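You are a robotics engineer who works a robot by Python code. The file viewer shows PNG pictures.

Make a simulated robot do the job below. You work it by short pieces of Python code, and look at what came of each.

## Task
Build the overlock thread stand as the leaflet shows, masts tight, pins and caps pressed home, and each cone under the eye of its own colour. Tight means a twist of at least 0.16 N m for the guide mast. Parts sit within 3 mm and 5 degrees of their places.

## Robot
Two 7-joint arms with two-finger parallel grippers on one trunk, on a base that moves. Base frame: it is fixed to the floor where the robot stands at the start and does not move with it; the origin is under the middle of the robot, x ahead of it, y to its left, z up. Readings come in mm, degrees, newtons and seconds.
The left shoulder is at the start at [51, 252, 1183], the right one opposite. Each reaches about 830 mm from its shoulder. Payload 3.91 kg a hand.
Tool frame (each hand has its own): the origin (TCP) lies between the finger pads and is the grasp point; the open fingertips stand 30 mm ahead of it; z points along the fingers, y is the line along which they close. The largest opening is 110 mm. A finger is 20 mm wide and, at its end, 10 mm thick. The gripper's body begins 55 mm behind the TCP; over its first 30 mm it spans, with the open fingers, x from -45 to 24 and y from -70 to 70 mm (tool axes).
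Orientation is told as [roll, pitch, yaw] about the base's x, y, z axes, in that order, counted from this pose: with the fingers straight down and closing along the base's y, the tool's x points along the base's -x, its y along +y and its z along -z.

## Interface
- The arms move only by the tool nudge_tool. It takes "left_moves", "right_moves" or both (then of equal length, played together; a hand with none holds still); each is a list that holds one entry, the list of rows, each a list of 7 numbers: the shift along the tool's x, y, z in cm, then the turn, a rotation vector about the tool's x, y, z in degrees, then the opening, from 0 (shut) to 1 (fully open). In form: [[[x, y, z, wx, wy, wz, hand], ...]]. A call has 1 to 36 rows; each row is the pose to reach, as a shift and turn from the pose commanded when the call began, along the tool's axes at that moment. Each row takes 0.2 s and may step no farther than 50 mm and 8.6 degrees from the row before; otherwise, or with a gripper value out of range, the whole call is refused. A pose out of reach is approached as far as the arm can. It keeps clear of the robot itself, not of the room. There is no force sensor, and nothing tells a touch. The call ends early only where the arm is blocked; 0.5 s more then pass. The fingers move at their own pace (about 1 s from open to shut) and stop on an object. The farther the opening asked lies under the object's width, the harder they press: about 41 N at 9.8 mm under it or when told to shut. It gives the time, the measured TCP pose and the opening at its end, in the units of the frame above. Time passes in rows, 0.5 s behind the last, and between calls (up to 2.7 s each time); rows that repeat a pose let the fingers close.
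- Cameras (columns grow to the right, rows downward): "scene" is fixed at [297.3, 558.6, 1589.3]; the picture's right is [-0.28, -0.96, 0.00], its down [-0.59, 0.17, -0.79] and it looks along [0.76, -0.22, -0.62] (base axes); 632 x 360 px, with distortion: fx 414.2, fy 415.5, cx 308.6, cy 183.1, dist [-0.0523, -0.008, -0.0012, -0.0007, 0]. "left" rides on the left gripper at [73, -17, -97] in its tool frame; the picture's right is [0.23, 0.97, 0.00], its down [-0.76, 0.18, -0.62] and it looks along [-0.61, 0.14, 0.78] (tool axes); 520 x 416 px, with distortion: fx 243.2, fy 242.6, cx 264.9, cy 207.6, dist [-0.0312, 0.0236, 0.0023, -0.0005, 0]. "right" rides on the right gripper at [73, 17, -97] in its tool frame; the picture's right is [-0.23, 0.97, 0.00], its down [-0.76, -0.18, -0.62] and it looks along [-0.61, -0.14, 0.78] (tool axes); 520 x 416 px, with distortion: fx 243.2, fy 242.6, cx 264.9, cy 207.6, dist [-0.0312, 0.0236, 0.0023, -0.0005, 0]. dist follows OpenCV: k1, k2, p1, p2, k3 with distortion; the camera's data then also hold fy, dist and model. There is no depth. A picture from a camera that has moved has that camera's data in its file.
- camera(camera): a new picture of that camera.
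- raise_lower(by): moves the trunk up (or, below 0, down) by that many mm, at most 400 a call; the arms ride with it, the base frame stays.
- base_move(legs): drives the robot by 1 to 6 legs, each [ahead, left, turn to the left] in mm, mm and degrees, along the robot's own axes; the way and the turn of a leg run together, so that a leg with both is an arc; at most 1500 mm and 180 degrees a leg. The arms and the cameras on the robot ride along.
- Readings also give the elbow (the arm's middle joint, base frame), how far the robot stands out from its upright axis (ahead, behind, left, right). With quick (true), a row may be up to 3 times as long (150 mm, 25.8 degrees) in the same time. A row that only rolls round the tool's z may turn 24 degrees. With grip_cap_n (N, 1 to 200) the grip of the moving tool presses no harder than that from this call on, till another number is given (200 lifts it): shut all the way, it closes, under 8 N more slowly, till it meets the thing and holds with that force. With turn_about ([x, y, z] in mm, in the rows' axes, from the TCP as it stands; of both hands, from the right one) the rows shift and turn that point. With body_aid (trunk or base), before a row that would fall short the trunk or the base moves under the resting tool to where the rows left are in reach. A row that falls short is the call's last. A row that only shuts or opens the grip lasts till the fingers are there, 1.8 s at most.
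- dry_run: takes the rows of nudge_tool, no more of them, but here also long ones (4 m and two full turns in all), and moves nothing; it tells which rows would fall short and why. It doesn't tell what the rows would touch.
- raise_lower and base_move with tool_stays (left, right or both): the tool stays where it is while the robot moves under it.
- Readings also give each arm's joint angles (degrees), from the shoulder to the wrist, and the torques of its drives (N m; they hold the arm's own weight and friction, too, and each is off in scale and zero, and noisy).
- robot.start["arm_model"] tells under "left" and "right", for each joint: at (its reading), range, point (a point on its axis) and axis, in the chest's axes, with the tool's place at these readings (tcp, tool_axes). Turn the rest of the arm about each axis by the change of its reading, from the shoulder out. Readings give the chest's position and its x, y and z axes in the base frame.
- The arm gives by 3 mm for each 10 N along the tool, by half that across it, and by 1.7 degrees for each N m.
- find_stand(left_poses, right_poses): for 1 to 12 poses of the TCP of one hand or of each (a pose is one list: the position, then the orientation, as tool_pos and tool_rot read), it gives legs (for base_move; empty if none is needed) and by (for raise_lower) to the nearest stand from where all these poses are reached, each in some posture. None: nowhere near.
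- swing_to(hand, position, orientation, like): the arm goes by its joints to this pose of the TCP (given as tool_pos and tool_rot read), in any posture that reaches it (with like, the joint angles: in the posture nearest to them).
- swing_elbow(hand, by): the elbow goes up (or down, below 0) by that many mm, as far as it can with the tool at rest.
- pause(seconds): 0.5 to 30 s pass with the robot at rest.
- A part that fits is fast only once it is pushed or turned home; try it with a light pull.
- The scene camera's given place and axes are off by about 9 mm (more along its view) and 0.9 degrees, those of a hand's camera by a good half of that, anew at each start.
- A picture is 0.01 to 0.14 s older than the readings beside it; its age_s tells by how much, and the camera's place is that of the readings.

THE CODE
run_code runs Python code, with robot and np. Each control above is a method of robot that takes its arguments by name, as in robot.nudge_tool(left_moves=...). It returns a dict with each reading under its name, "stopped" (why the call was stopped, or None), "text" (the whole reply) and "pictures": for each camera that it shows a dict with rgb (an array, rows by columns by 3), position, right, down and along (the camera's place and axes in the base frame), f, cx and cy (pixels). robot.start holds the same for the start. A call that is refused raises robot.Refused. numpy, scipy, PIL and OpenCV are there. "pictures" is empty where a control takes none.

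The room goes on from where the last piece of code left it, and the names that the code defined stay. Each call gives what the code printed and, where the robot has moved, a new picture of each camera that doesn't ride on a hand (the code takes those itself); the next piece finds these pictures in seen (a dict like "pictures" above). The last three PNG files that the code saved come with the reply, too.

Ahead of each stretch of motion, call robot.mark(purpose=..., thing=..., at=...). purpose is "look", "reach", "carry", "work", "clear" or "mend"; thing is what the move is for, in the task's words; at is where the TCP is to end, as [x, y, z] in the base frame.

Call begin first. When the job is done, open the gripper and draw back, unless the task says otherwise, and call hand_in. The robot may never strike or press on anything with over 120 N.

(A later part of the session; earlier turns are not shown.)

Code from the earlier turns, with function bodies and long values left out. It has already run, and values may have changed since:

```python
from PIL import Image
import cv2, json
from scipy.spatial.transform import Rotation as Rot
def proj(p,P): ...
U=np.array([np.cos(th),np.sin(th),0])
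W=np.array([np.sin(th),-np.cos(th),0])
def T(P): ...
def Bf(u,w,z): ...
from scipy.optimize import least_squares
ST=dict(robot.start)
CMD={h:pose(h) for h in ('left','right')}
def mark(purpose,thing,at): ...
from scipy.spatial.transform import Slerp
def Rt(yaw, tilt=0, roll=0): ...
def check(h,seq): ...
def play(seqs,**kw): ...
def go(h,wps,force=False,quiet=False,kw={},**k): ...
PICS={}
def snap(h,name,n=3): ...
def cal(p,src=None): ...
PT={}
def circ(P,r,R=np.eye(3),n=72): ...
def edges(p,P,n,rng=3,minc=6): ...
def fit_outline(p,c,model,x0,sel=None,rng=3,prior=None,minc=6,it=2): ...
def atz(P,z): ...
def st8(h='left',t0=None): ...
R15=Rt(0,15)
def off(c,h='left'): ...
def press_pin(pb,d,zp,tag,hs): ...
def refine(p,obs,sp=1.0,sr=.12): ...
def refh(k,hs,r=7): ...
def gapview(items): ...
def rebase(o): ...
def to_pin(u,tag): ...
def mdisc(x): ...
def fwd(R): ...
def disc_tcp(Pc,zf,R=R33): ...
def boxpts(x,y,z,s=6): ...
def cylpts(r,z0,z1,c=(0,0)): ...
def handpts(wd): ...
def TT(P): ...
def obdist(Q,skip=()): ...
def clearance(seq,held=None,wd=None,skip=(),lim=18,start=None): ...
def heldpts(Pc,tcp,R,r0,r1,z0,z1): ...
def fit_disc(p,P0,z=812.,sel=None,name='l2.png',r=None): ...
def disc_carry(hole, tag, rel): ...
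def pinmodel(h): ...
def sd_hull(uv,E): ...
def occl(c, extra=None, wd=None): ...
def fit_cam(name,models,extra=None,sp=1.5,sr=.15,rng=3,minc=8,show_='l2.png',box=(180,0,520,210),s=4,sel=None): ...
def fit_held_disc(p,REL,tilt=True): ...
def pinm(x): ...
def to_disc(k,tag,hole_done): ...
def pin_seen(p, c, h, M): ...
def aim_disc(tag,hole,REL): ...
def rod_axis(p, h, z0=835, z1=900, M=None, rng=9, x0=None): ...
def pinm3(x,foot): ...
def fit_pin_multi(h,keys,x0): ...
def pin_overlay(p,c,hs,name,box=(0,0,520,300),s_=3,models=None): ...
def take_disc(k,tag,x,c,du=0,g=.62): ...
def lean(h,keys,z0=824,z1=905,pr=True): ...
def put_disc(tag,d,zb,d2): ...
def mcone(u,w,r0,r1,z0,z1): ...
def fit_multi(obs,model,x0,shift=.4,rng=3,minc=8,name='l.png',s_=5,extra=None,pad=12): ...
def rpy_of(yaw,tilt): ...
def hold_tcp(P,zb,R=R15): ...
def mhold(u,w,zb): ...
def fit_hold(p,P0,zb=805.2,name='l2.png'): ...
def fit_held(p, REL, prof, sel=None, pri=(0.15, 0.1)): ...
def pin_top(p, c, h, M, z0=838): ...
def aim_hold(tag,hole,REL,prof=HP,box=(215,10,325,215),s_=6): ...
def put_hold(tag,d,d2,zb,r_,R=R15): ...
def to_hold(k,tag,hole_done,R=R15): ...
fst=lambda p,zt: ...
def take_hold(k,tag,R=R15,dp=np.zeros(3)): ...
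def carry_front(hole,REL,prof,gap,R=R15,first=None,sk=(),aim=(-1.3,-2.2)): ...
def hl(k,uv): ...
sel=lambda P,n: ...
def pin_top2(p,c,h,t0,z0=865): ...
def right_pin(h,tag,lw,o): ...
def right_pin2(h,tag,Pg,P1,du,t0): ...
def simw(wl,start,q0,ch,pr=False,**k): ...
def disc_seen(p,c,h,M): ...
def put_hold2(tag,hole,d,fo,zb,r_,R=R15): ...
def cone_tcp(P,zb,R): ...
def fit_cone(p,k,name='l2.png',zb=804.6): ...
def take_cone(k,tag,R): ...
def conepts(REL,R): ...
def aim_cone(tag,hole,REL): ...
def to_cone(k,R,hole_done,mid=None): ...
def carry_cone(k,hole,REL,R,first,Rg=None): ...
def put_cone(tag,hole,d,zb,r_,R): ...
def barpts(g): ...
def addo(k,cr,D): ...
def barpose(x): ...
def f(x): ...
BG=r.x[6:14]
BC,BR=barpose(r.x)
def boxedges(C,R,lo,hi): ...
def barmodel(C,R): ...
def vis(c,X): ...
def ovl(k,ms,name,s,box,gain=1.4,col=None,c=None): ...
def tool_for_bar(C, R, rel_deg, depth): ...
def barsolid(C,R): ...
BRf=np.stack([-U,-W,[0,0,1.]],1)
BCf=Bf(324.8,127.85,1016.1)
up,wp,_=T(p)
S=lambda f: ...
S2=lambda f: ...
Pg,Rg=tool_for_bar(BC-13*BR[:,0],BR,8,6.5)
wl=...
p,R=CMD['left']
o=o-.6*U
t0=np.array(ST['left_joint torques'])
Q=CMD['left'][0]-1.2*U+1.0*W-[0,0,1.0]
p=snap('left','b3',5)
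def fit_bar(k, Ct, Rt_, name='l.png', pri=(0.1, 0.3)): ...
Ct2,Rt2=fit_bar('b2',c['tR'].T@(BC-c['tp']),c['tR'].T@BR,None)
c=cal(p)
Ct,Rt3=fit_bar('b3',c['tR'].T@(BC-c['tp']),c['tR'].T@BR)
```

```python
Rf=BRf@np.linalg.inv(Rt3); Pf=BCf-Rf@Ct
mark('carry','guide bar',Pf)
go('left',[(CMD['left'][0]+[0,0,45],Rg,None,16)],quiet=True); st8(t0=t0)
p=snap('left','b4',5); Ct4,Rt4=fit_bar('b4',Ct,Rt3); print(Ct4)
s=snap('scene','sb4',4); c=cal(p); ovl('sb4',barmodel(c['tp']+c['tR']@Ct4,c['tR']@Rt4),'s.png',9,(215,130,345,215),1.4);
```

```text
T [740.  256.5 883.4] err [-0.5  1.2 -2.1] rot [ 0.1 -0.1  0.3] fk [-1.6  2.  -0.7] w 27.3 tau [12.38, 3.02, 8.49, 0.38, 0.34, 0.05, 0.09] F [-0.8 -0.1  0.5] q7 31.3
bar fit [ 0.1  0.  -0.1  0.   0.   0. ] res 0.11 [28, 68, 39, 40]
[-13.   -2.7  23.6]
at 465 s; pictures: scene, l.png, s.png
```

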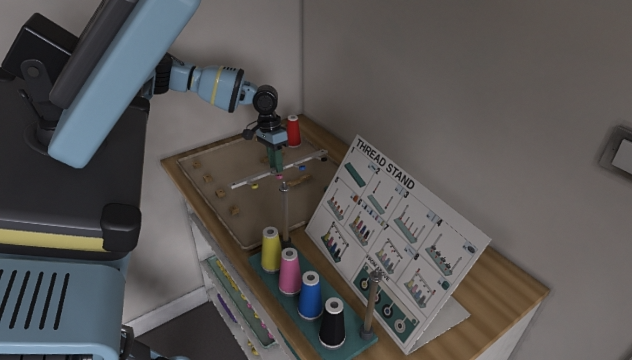

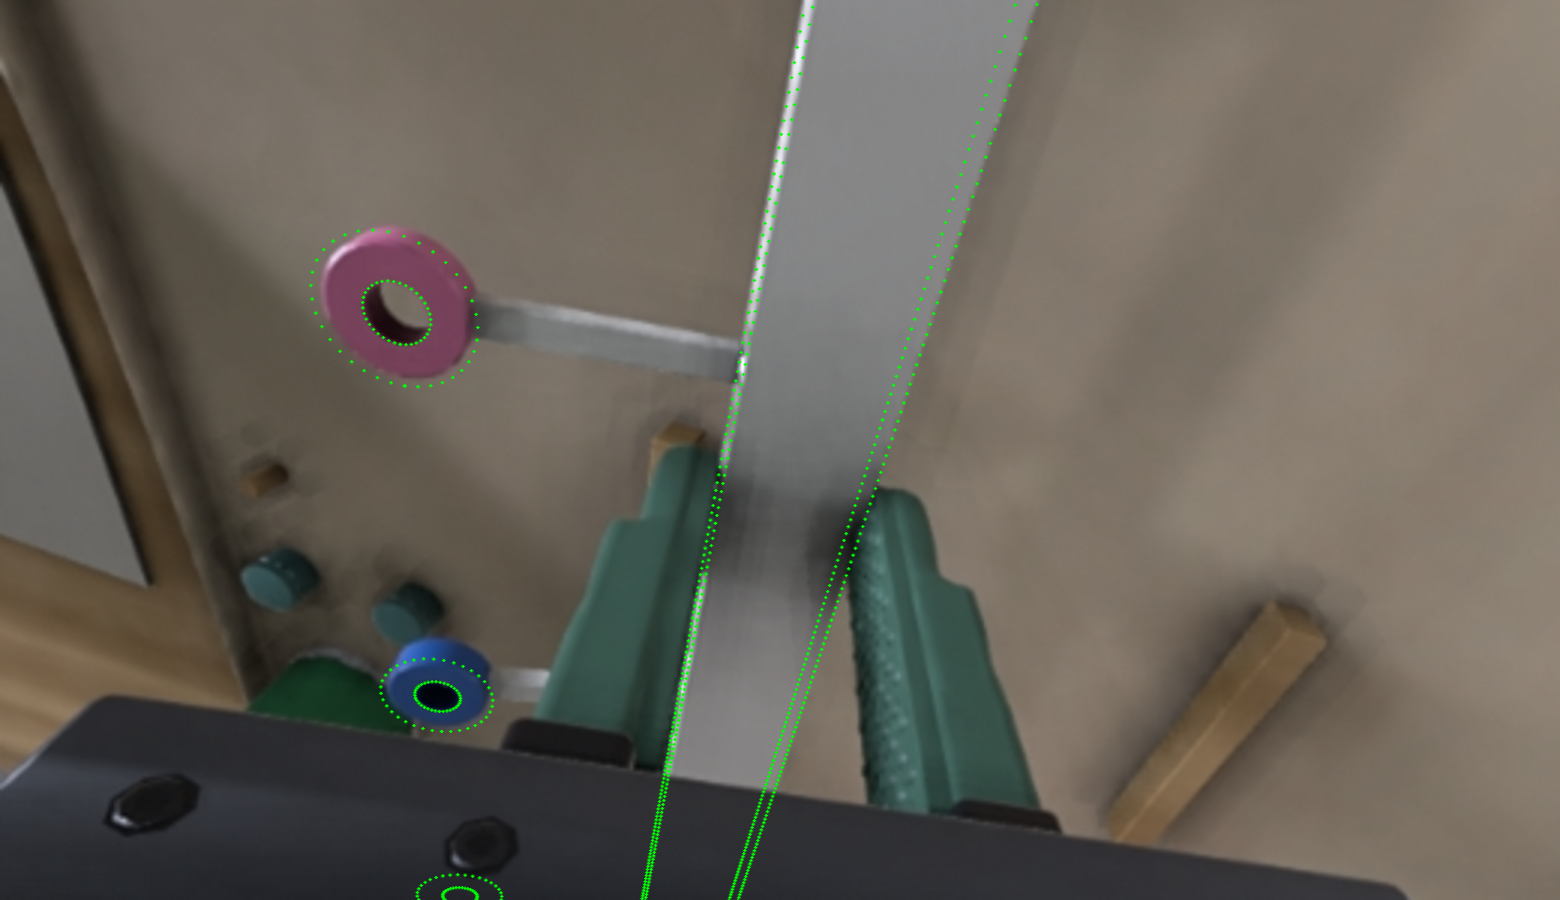

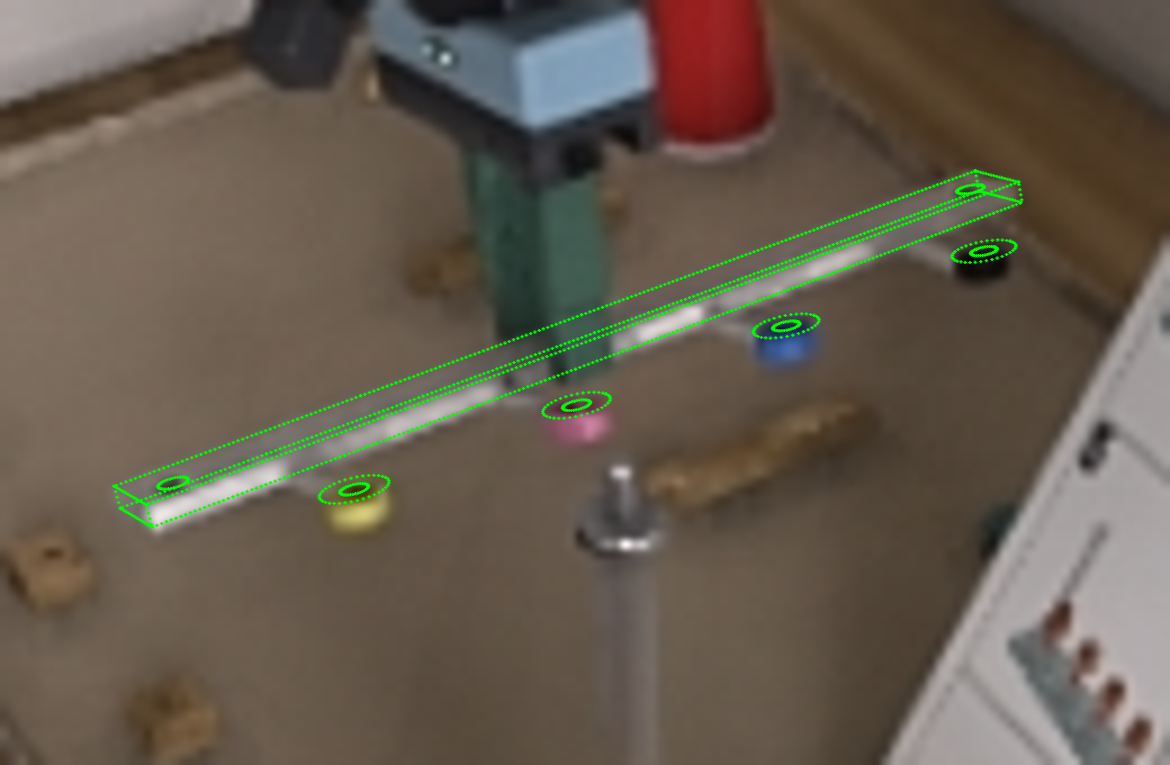

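```python
Ct,Rt3=Ct4,Rt4; Rf=BRf@np.linalg.inv(Rt3); Pf=BCf-Rf@Ct; HB=barsolid(Ct,Rt3)
sl2=Slerp([0,1],Rot.from_matrix([Rg,Rf])); S2=lambda f:sl2(f).as_matrix()
wl2=[(Bf(722,222,970),S2(.14)),(Bf(690,178,1042),S2(.38)),(Bf(625,140,1088),S2(.66)),(Bf(500,124,1098),S2(.92)),(Pf+[0,0,56]+35*U,Rf),(Pf+[0,0,38],Rf,None,18)]
seq2,o2=simw(wl2,CMD['left'],ST['left_joint angles'],None,blend=.6,v=38,w=7); clearance(seq2,held=HB,wd=28,lim=45); print(check('left',seq2),len(seq2),T(Pf))
```

```text
e 0.0 mast 226 elbow u 946 qmin [102.  21. -95.  96.  92. -99.  10.] qmax [122.  83. -82. 127.  99. -69.  31.]
near: {'held-tipL': (20.4, 19), 'held-tipR': (20.4, 19), 'held-blk1': (35.5, 0), 'held-colL': (37.4, 19), 'held-colR': (37.4, 19), 'fing-tipL': (40.7, 13), 'held-mastL': (42.4, 19), 'held-mastR': (42.4, 19)}
every row is in reach 20 [ 337.8  127.3 1039.9]
at 465 s; pictures: scene
```

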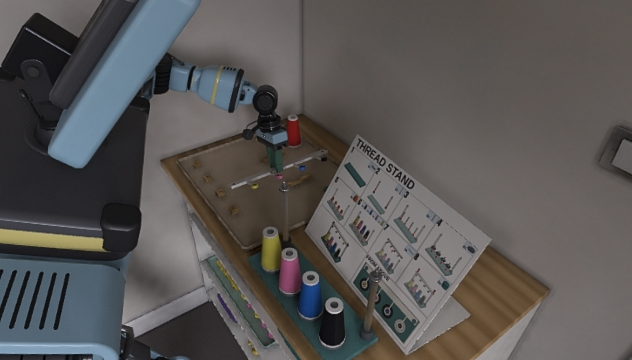

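```python
mark('carry','guide bar',Pf); go('left',wl2,blend=.6,v=38,w=7,quiet=True); st8()
p=snap('left','b5',5); Ct5,Rt5=fit_bar('b5',Ct,Rt3,None); c=cal(p); C5=c['tp']+c['tR']@Ct5; R5=c['tR']@Rt5
print('holes',T(C5-R5[:,0]*BG[0]/2),T(C5+R5[:,0]*BG[0]/2),'roll',np.degrees(np.arcsin(R5[2,1])).round(2))
def mastmodel(u,w): return [circ(Bf(u,w,1025.5),3.8),circ(Bf(u,w,1008.3),12),circ(Bf(u,w,1008.3),3.9),circ(Bf(u,w,817.4),13)]
MM=mastmodel(481,127.9)+mastmodel(168.6,127.8)
CM=[circ(atz(PT[h],931.5),17) for h in ('h1','h2','h3','h4')]+[circ(atz(PT[h],931.5),7.7) for h in ('h1','h2','h3','h4')]
ovl('b5',barmodel(C5,R5)[1:]+MM+CM,'l.png',3,(0,0,520,300),1.3)
s=snap('scene','sb5',6); ovl('sb5',barmodel(C5,R5)[1:]+MM,'s.png',8,(250,150,410,300),1.4);
```

```text
T [ 334.8  126.5 1076.4] err [-3.  -0.8 -1.5] rot [-0.1  0.  -0. ] fk [-2.3  0.1  0. ] w 27.3 tau [19.01, 1.7, 8.88, -0.59, -0.13, -0.05, 0.14] F  q7 9.9
bar fit [ 0.1  0.   0.2  0.3 -0.   0. ] res 0.11 [16, 78, 39, 40]
holes [ 478.2  127.8 1053. ] [ 165.7  127.7 1053.1] roll -0.36
at 470 s; pictures: scene, l.png, s.png
```

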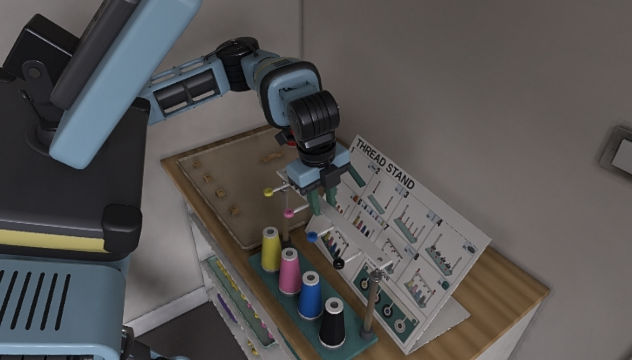

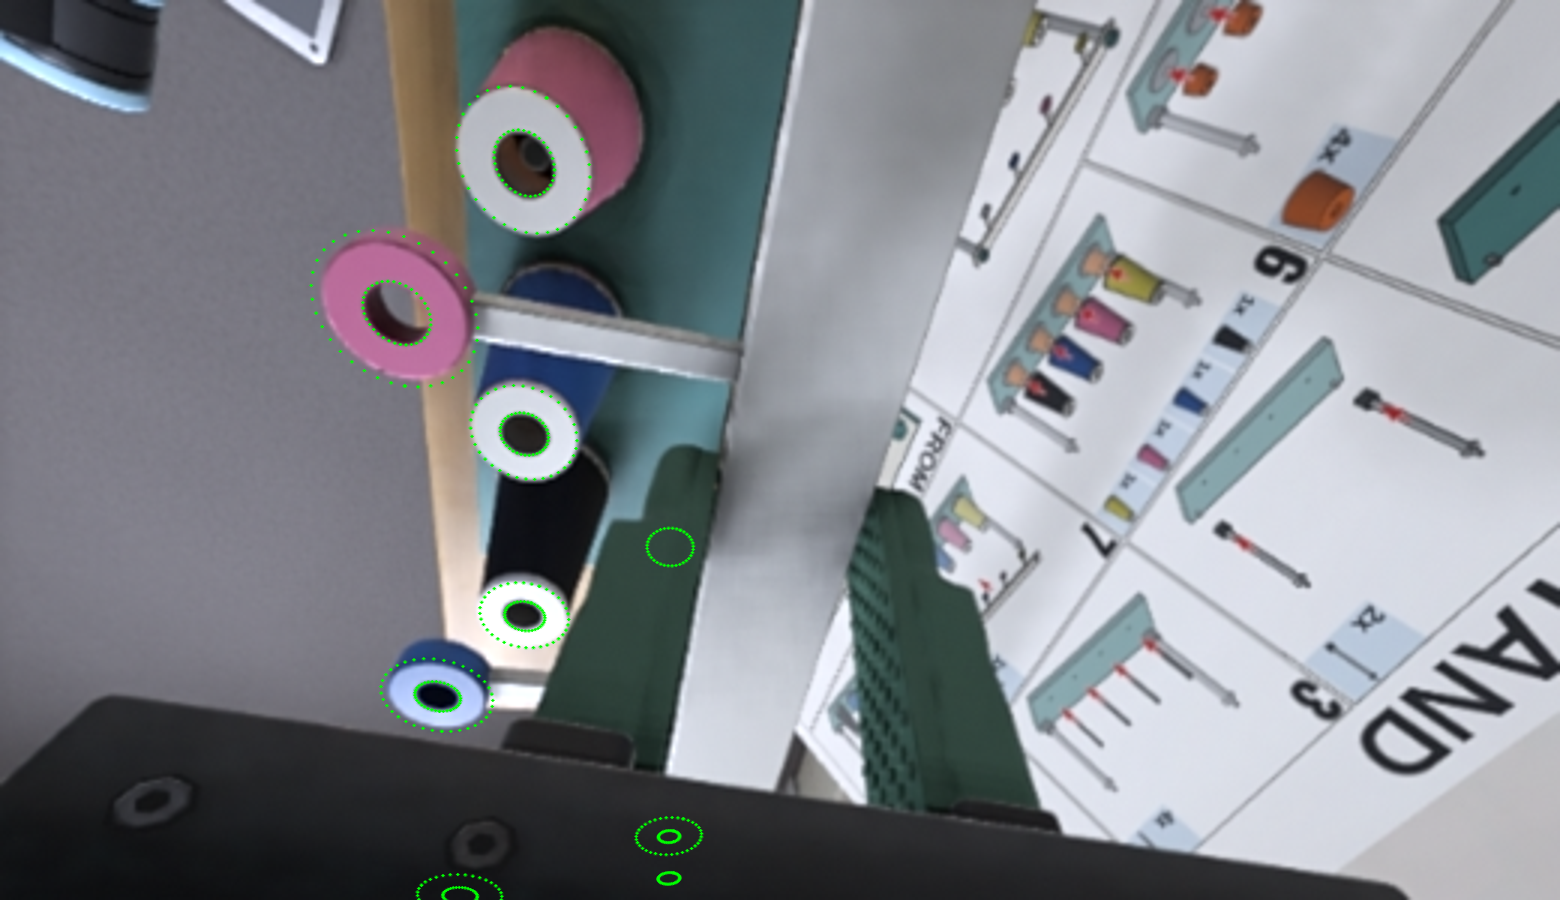

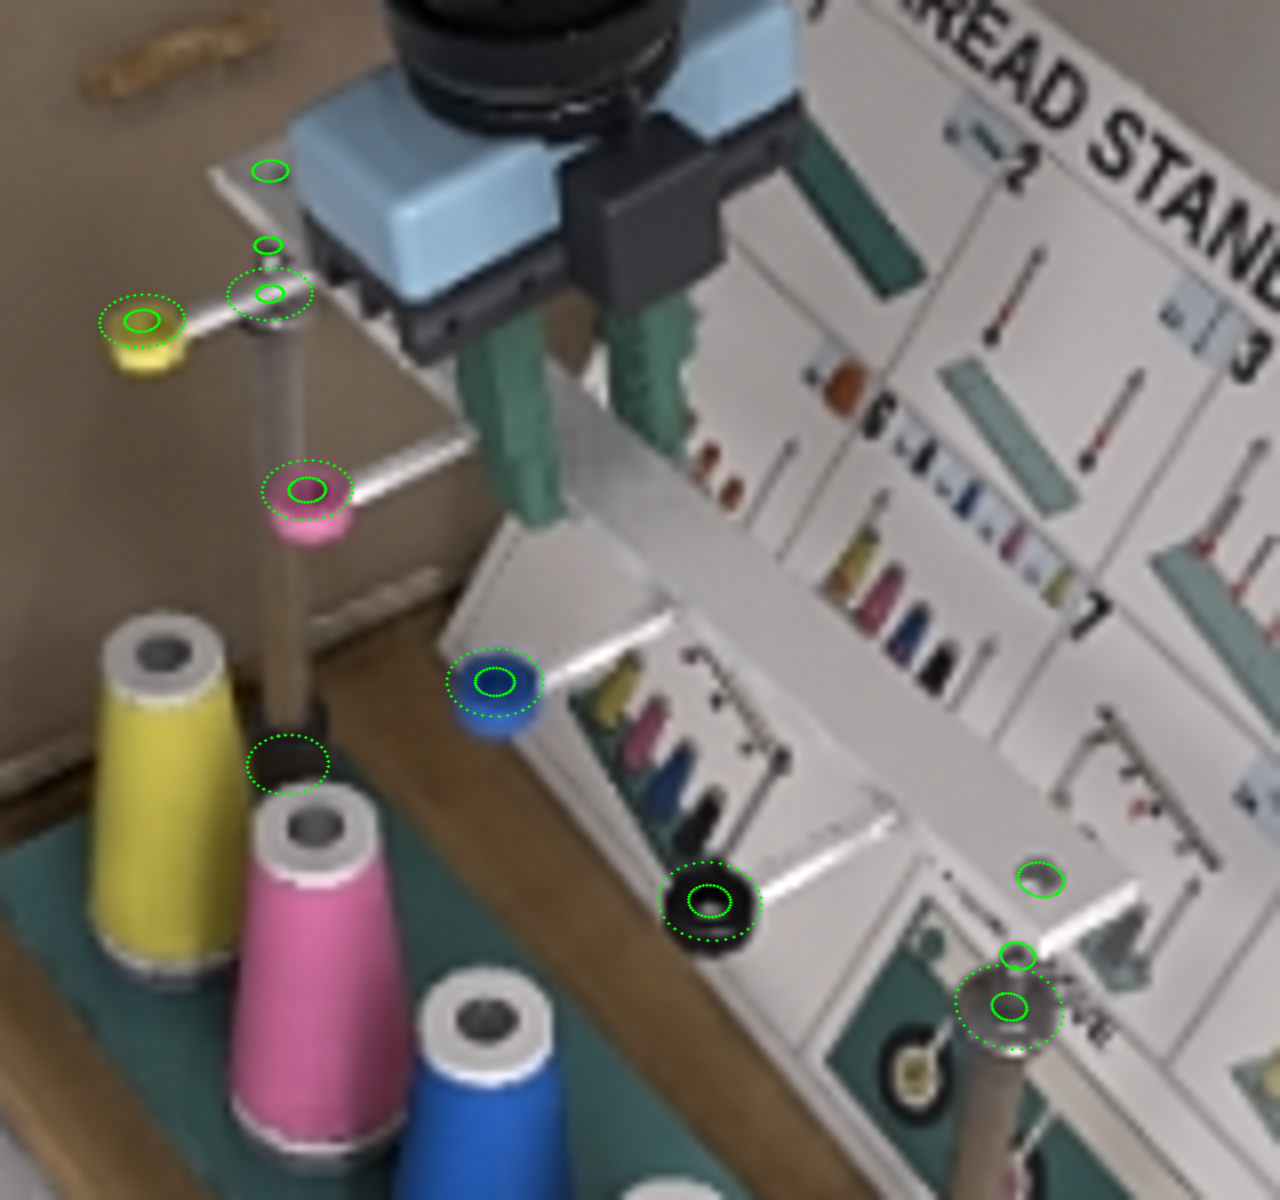

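```python
ims=[]
for k,ms in [('sb4',MM),('sb5',barmodel(C5,R5)+MM),('sb5',[])]:
    a=ovl(k,ms,None,18,(270,162,298,196),1.5); b=ovl(k,ms,None,18,(364,250,394,286),1.5)
    ims.append(np.concatenate([np.pad(a,((0,0),(0,36),(0,0))),b],0))
Image.fromarray(np.concatenate(ims,1)).save('s.png')
p=PICS['b5']; c=cal(p)
for h in ('h1','h2','h3'):
    x,res,E=fit_outline(p,c,lambda y:[circ(Bf(y[0],y[1],931.5),16.9)],T(PT[h])[:2],rng=2,it=2); print(h,x.round(2),round(res,2))
```

```text
h1 [205.2  65. ] 0.12
h2 [284.2  66. ] 0.24
h3 [364.1  65.9] 0.27
at 470 s; pictures: s.png
```

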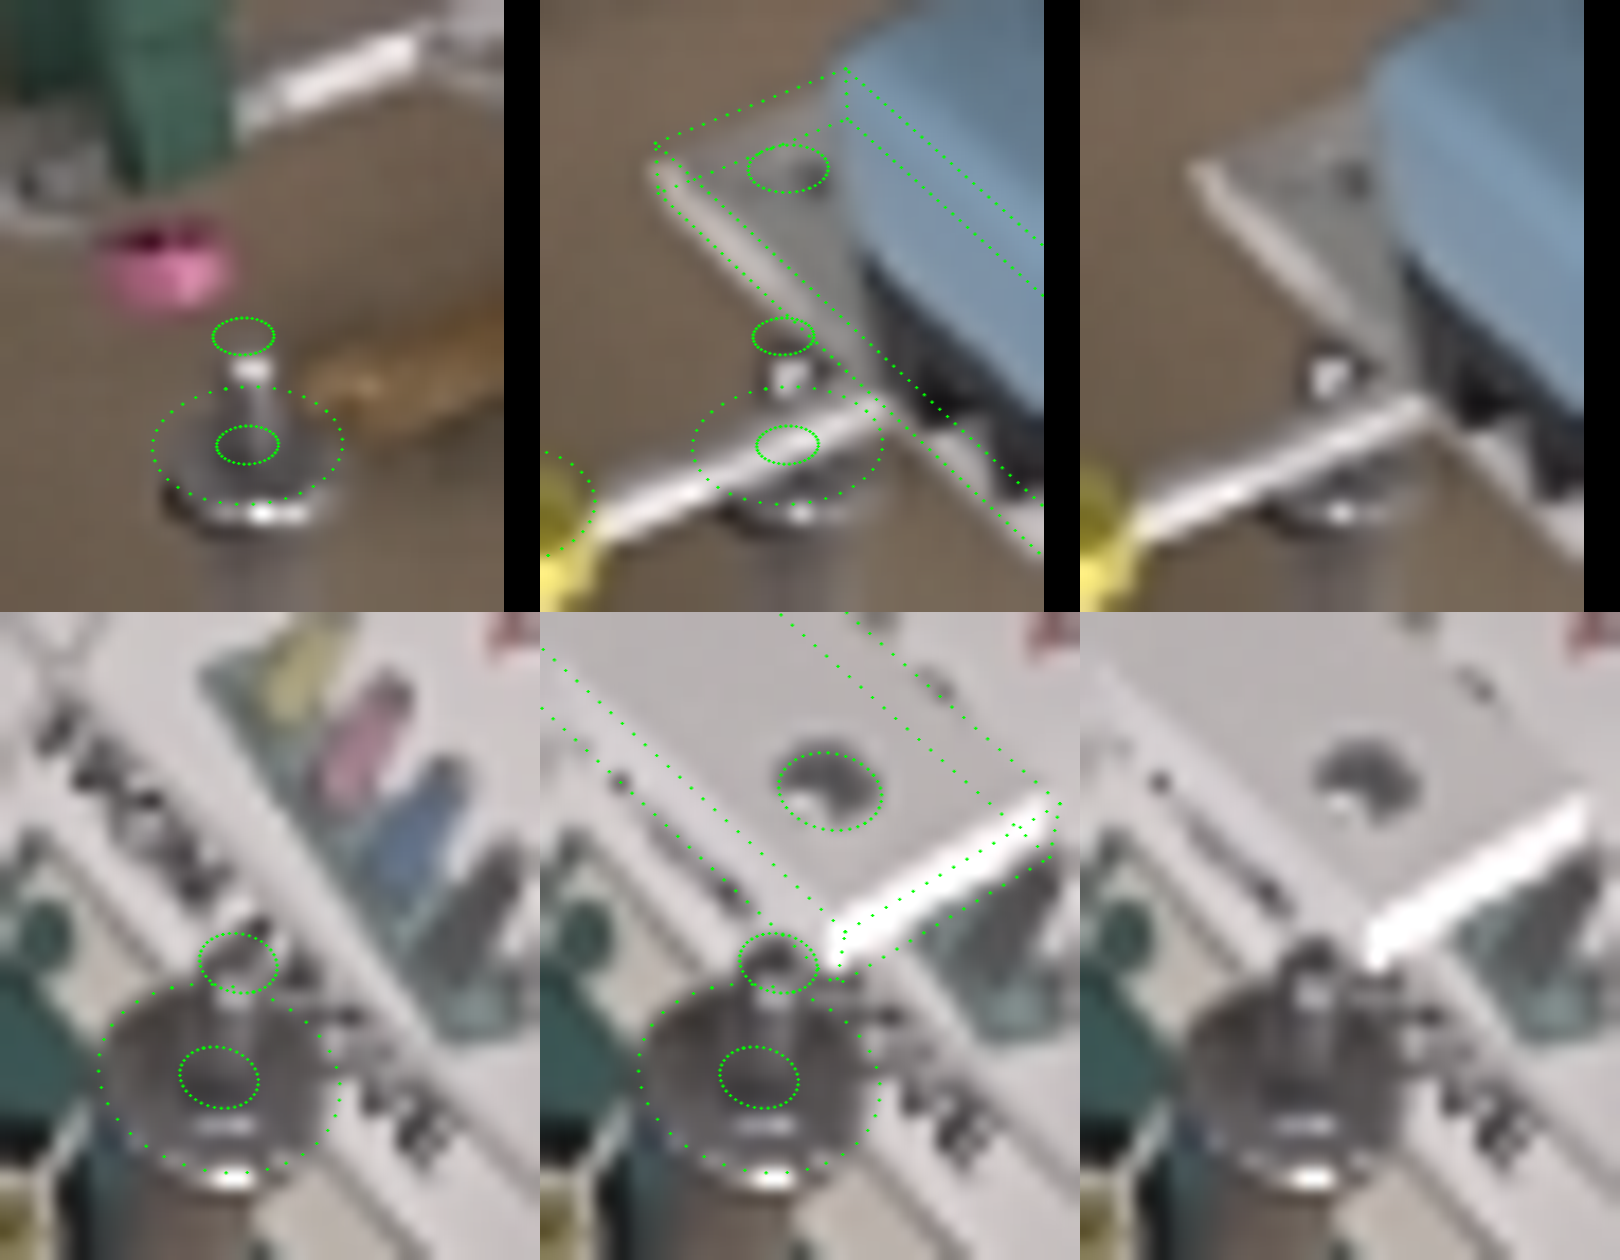

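```python
def bar_now(k,show=True):
    p=snap('left',k,5); Ct5,Rt5=fit_bar(k,Ct,Rt3,None); c=cal(p); C5=c['tp']+c['tR']@Ct5; R5=c['tR']@Rt5
    hl_,hr_=T(C5-R5[:,0]*BG[0]/2),T(C5+R5[:,0]*BG[0]/2); print('holes',hl_,hr_,'roll',np.degrees(np.arcsin(R5[2,1])).round(2))
    e=[]
    for h,ref in (('h1',(205.2,65.)),('h2',(284.2,66.)),('h3',(364.1,65.9))):
        try:
            x,res,E=fit_outline(p,c,lambda y:[circ(Bf(y[0],y[1],931.5),16.9)],T(PT[h])[:2],rng=2,it=2); e.append(np.round(x-ref,1).tolist())
        except Exception: pass
    print('cone tops vs b5',e)
    snap('scene','s'+k,6); ims=[]
    for ms in [barmodel(C5,R5)+MM,[]]:
        a=ovl('s'+k,ms,None,20,(270,168,300,196),1.5); b=ovl('s'+k,ms,None,20,(364,256,394,286),1.5); ims.append(np.concatenate([a,b],0))
    Image.fromarray(np.concatenate(ims,1)).save('s.png'); return C5,R5
t0=np.array(ST['left_joint torques'])
go('left',[(CMD['left'][0]+2.2*U-[0,0,14.5],Rf,None,6)],quiet=True); st8(t0=t0)
C5,R5=bar_now('b6')
```

```text
T [ 338.5  126.7 1063.2] err [-1.6 -0.6 -0.2] rot [-0.1  0.  -0. ] fk [-0.4  0.3 -0.5] w 27.3 tau [19.38, 0.8, 8.7, -1.09, -0.13, -0.09, 0.12] F [-0.1 -0.1  0.4] q7 10.4
bar fit [0.4 0.8 3.2 4.4 0.9 0.4] res 0.2 [27, 63, 40, 40]
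holes [ 481.2  126.3 1039.8] [ 168.7  128.3 1045. ] roll -4.47
cone tops vs b5 [[-0.8, 0.3], [-0.7, 0.3], [-0.1, 0.5]]
at 471 s; pictures: scene, s.png
```

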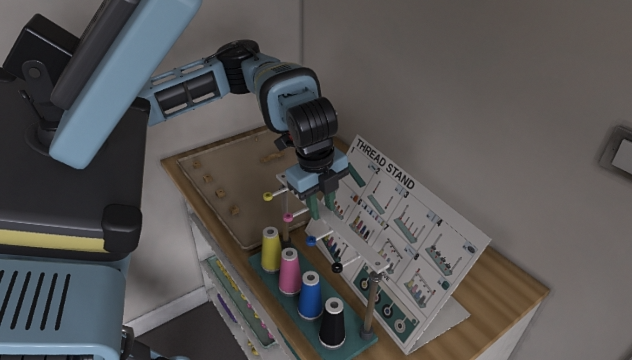

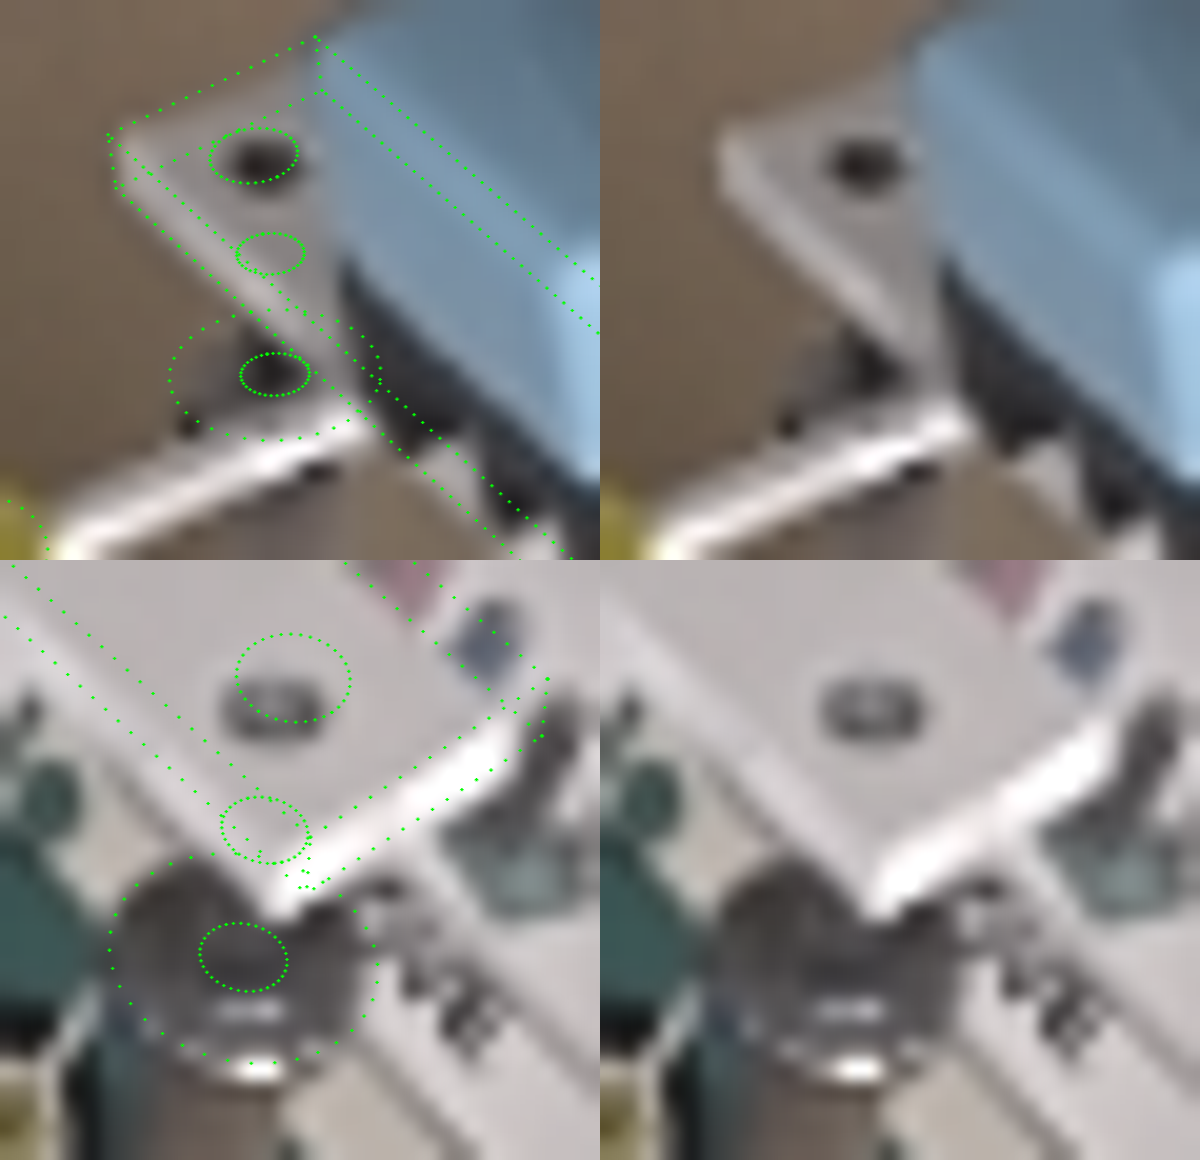

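```python
def eye_shift(k,ref='b4'):
    out=[]
    for (x,y,r) in [(132,103,30),(146,228,17)]:
        def m(p):
            a=p['rgb'][y-r:y+r,x-r:x+r]; a=cv2.resize(a,None,fx=6,fy=6,interpolation=cv2.INTER_CUBIC)
            s_=a.sum(2)+30; return ((a[...,0]-a[...,1])/s_>.09) if x==132 else ((a[...,2]-a[...,0])/s_>.10)
        A,B=m(PICS[ref]),m(PICS[k]); out.append((np.array(np.nonzero(B)).mean(1)-np.array(np.nonzero(A)).mean(1))[::-1].round(1)/6)
    return np.round(out,2).tolist()
def bar_now(k,new=True):
    p=snap('left',k,5) if new else PICS[k]; c=cal(p); C5=c['tp']+c['tR']@Ct; R5=c['tR']@Rt3
    hl_,hr_=T(C5-R5[:,0]*BG[0]/2),T(C5+R5[:,0]*BG[0]/2); print('holes',hl_,hr_,'roll',np.degrees(np.arcsin(R5[2,1])).round(2))
    if new: snap('scene','s'+k,6)
    ims=[]
    for ms in [barmodel(C5,R5)+MM,[]]:
        a=ovl('s'+k,ms,None,20,(270,168,300,196),1.5); b=ovl('s'+k,ms,None,20,(364,256,394,286),1.5); ims.append(np.concatenate([a,b],0))
    Image.fromarray(np.concatenate(ims,1)).save('s.png'); ovl(k,barmodel(C5,R5),'l.png',4,(90,50,350,270),1.2); return C5,R5
C5,R5=bar_now('b6',False)
```

```text
holes [ 481.6  128.2 1039. ] [ 169.1  128.1 1039.4] roll -0.06
at 471 s; pictures: s.png, l.png
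```

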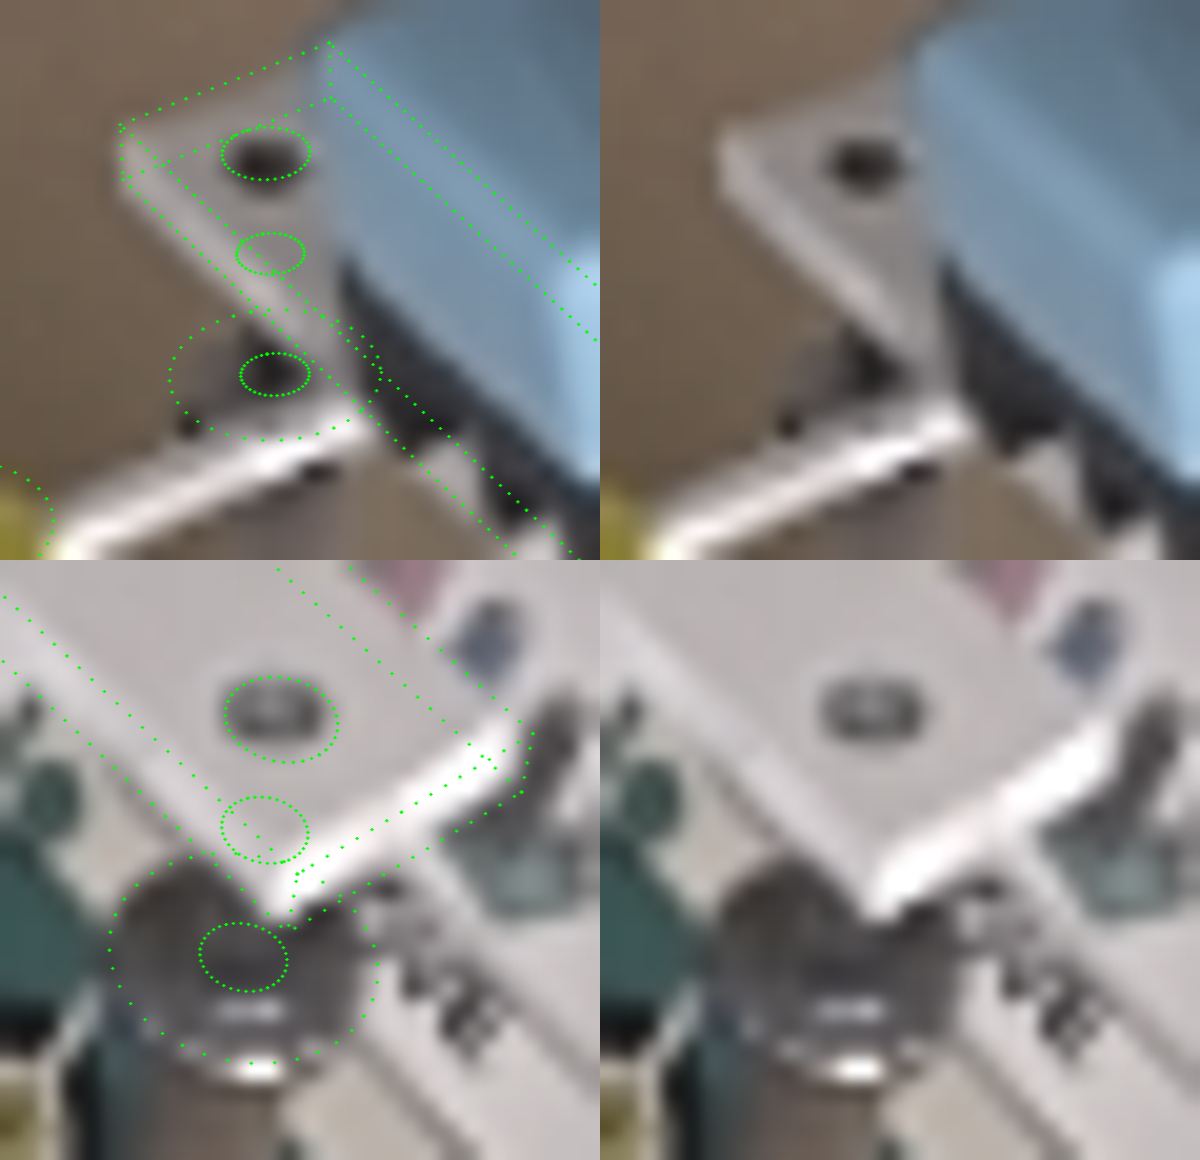

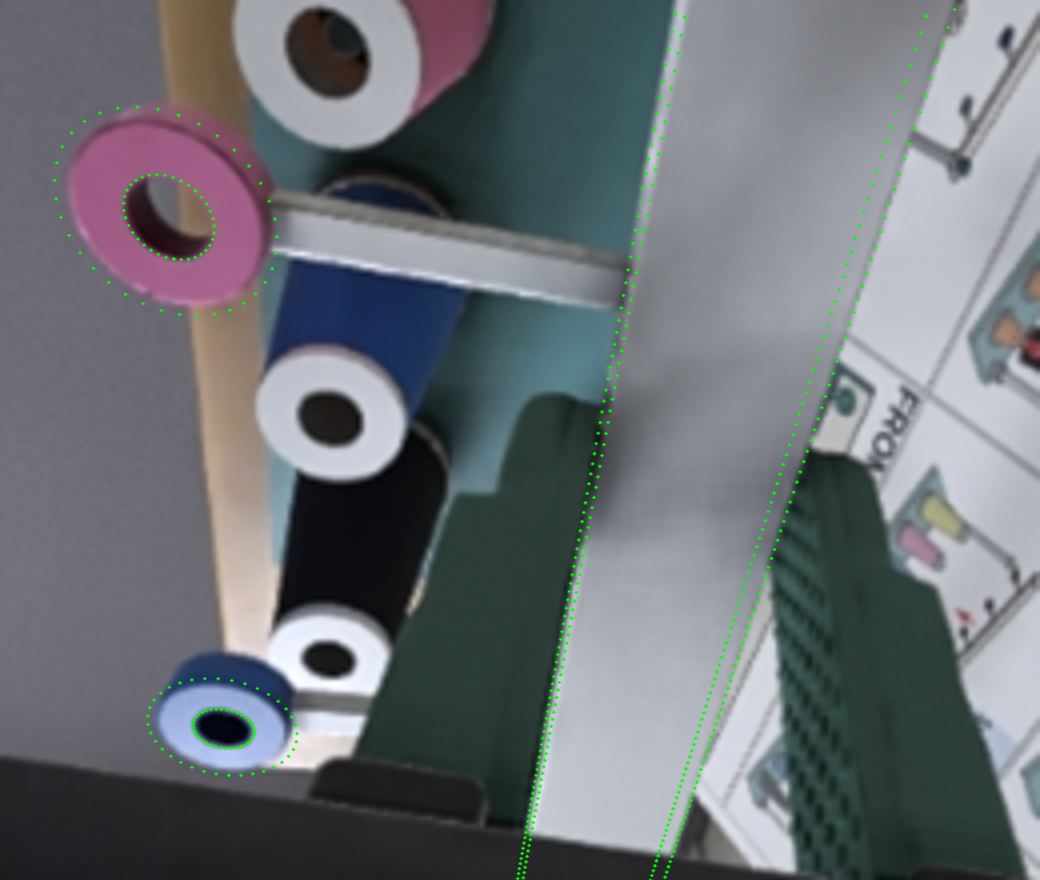

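```python
Q=CMD['left'][0]-.8*U
go('left',[(Q-[0,0,3],Rf,None,3),(Q-[0,0,12],Rf,None,3)],blend=0,quiet=True); st8(t0=t0)
C5,R5=bar_now('b7')
```

```text
T [ 337.3  127.4 1050.8] err [-2.   0.1 -0.6] rot [-0.   0.1 -0.1] fk [-0.7  0.4 -1. ] w 27.3 tau [19.77, 1.72, 8.08, -0.86, -0.11, -0.09, 0.16] F [0.3 0.1 0.2] q7 10.6
holes [ 480.5  128.6 1026.8] [ 168.   128.  1027.2] roll 0.03
at 472 s; pictures: scene, s.png, l.png
```

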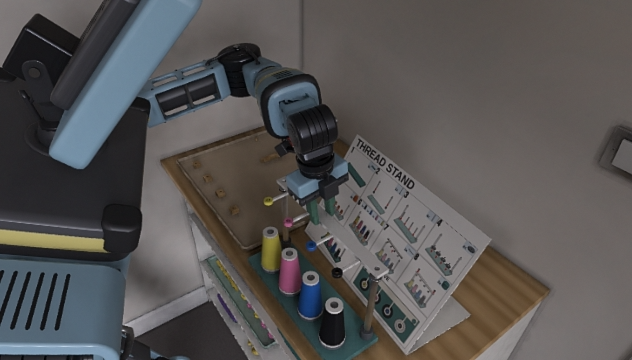

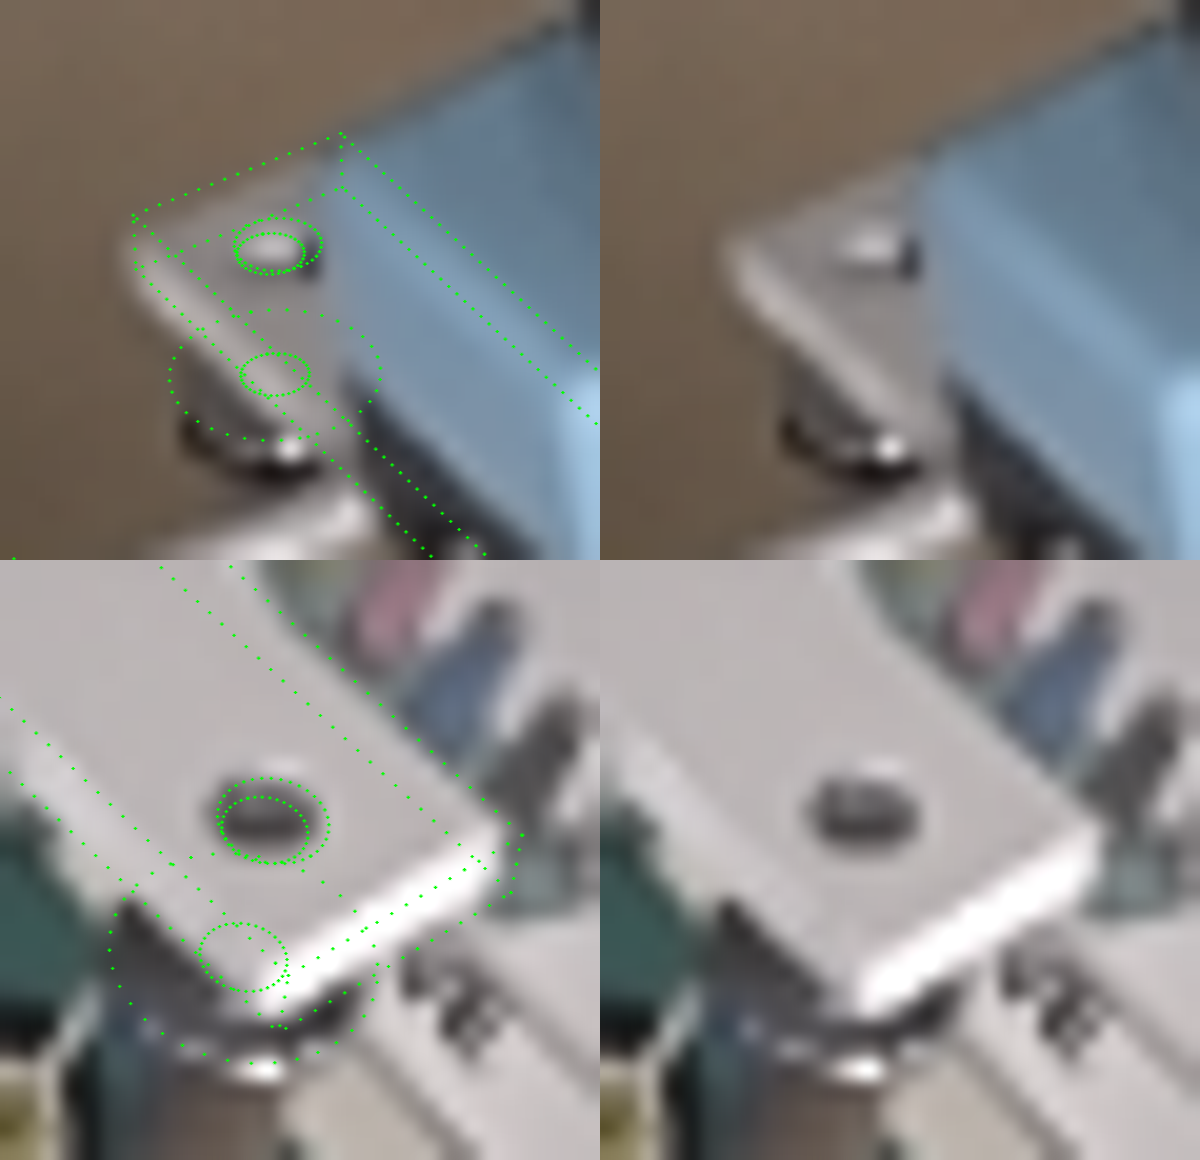

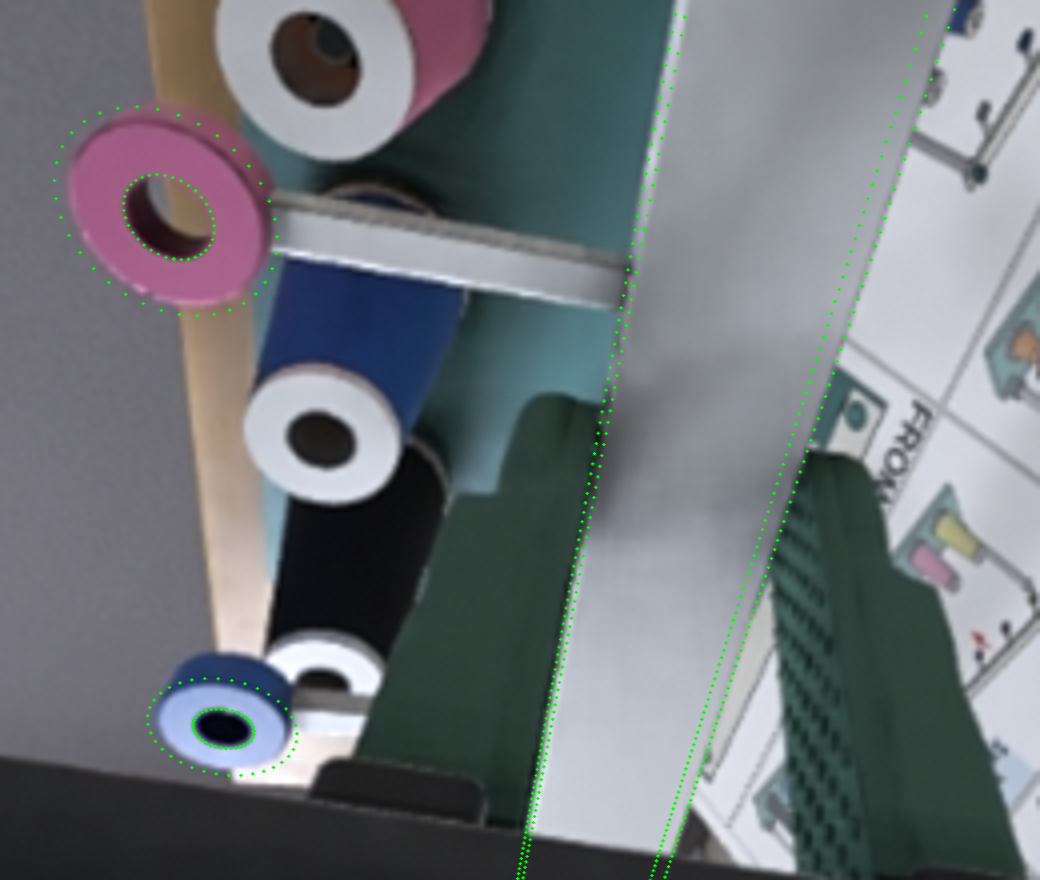

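```python
go('left',[(CMD['left'][0]-[0,0,12.3],Rf,None,4.5)],quiet=True); st8(t0=t0)
C5,R5=bar_now('b8')
```

```text
T [ 338.3  127.2 1041. ] err [-1.  -0.1  1.9] rot [-0.   0.1 -0.1] fk [-1.1 -0.6  1.5] w 27.3 tau [17.72, 0.6, 7.53, -1.02, -0.05, -0.04, 0.11] F [-0.3 -0.1 -3.5] q7 10.9
holes [ 481.4  128.4 1016.9] [ 168.9  127.8 1017.3] roll 0.09
at 473 s; pictures: scene, s.png, l.png
```

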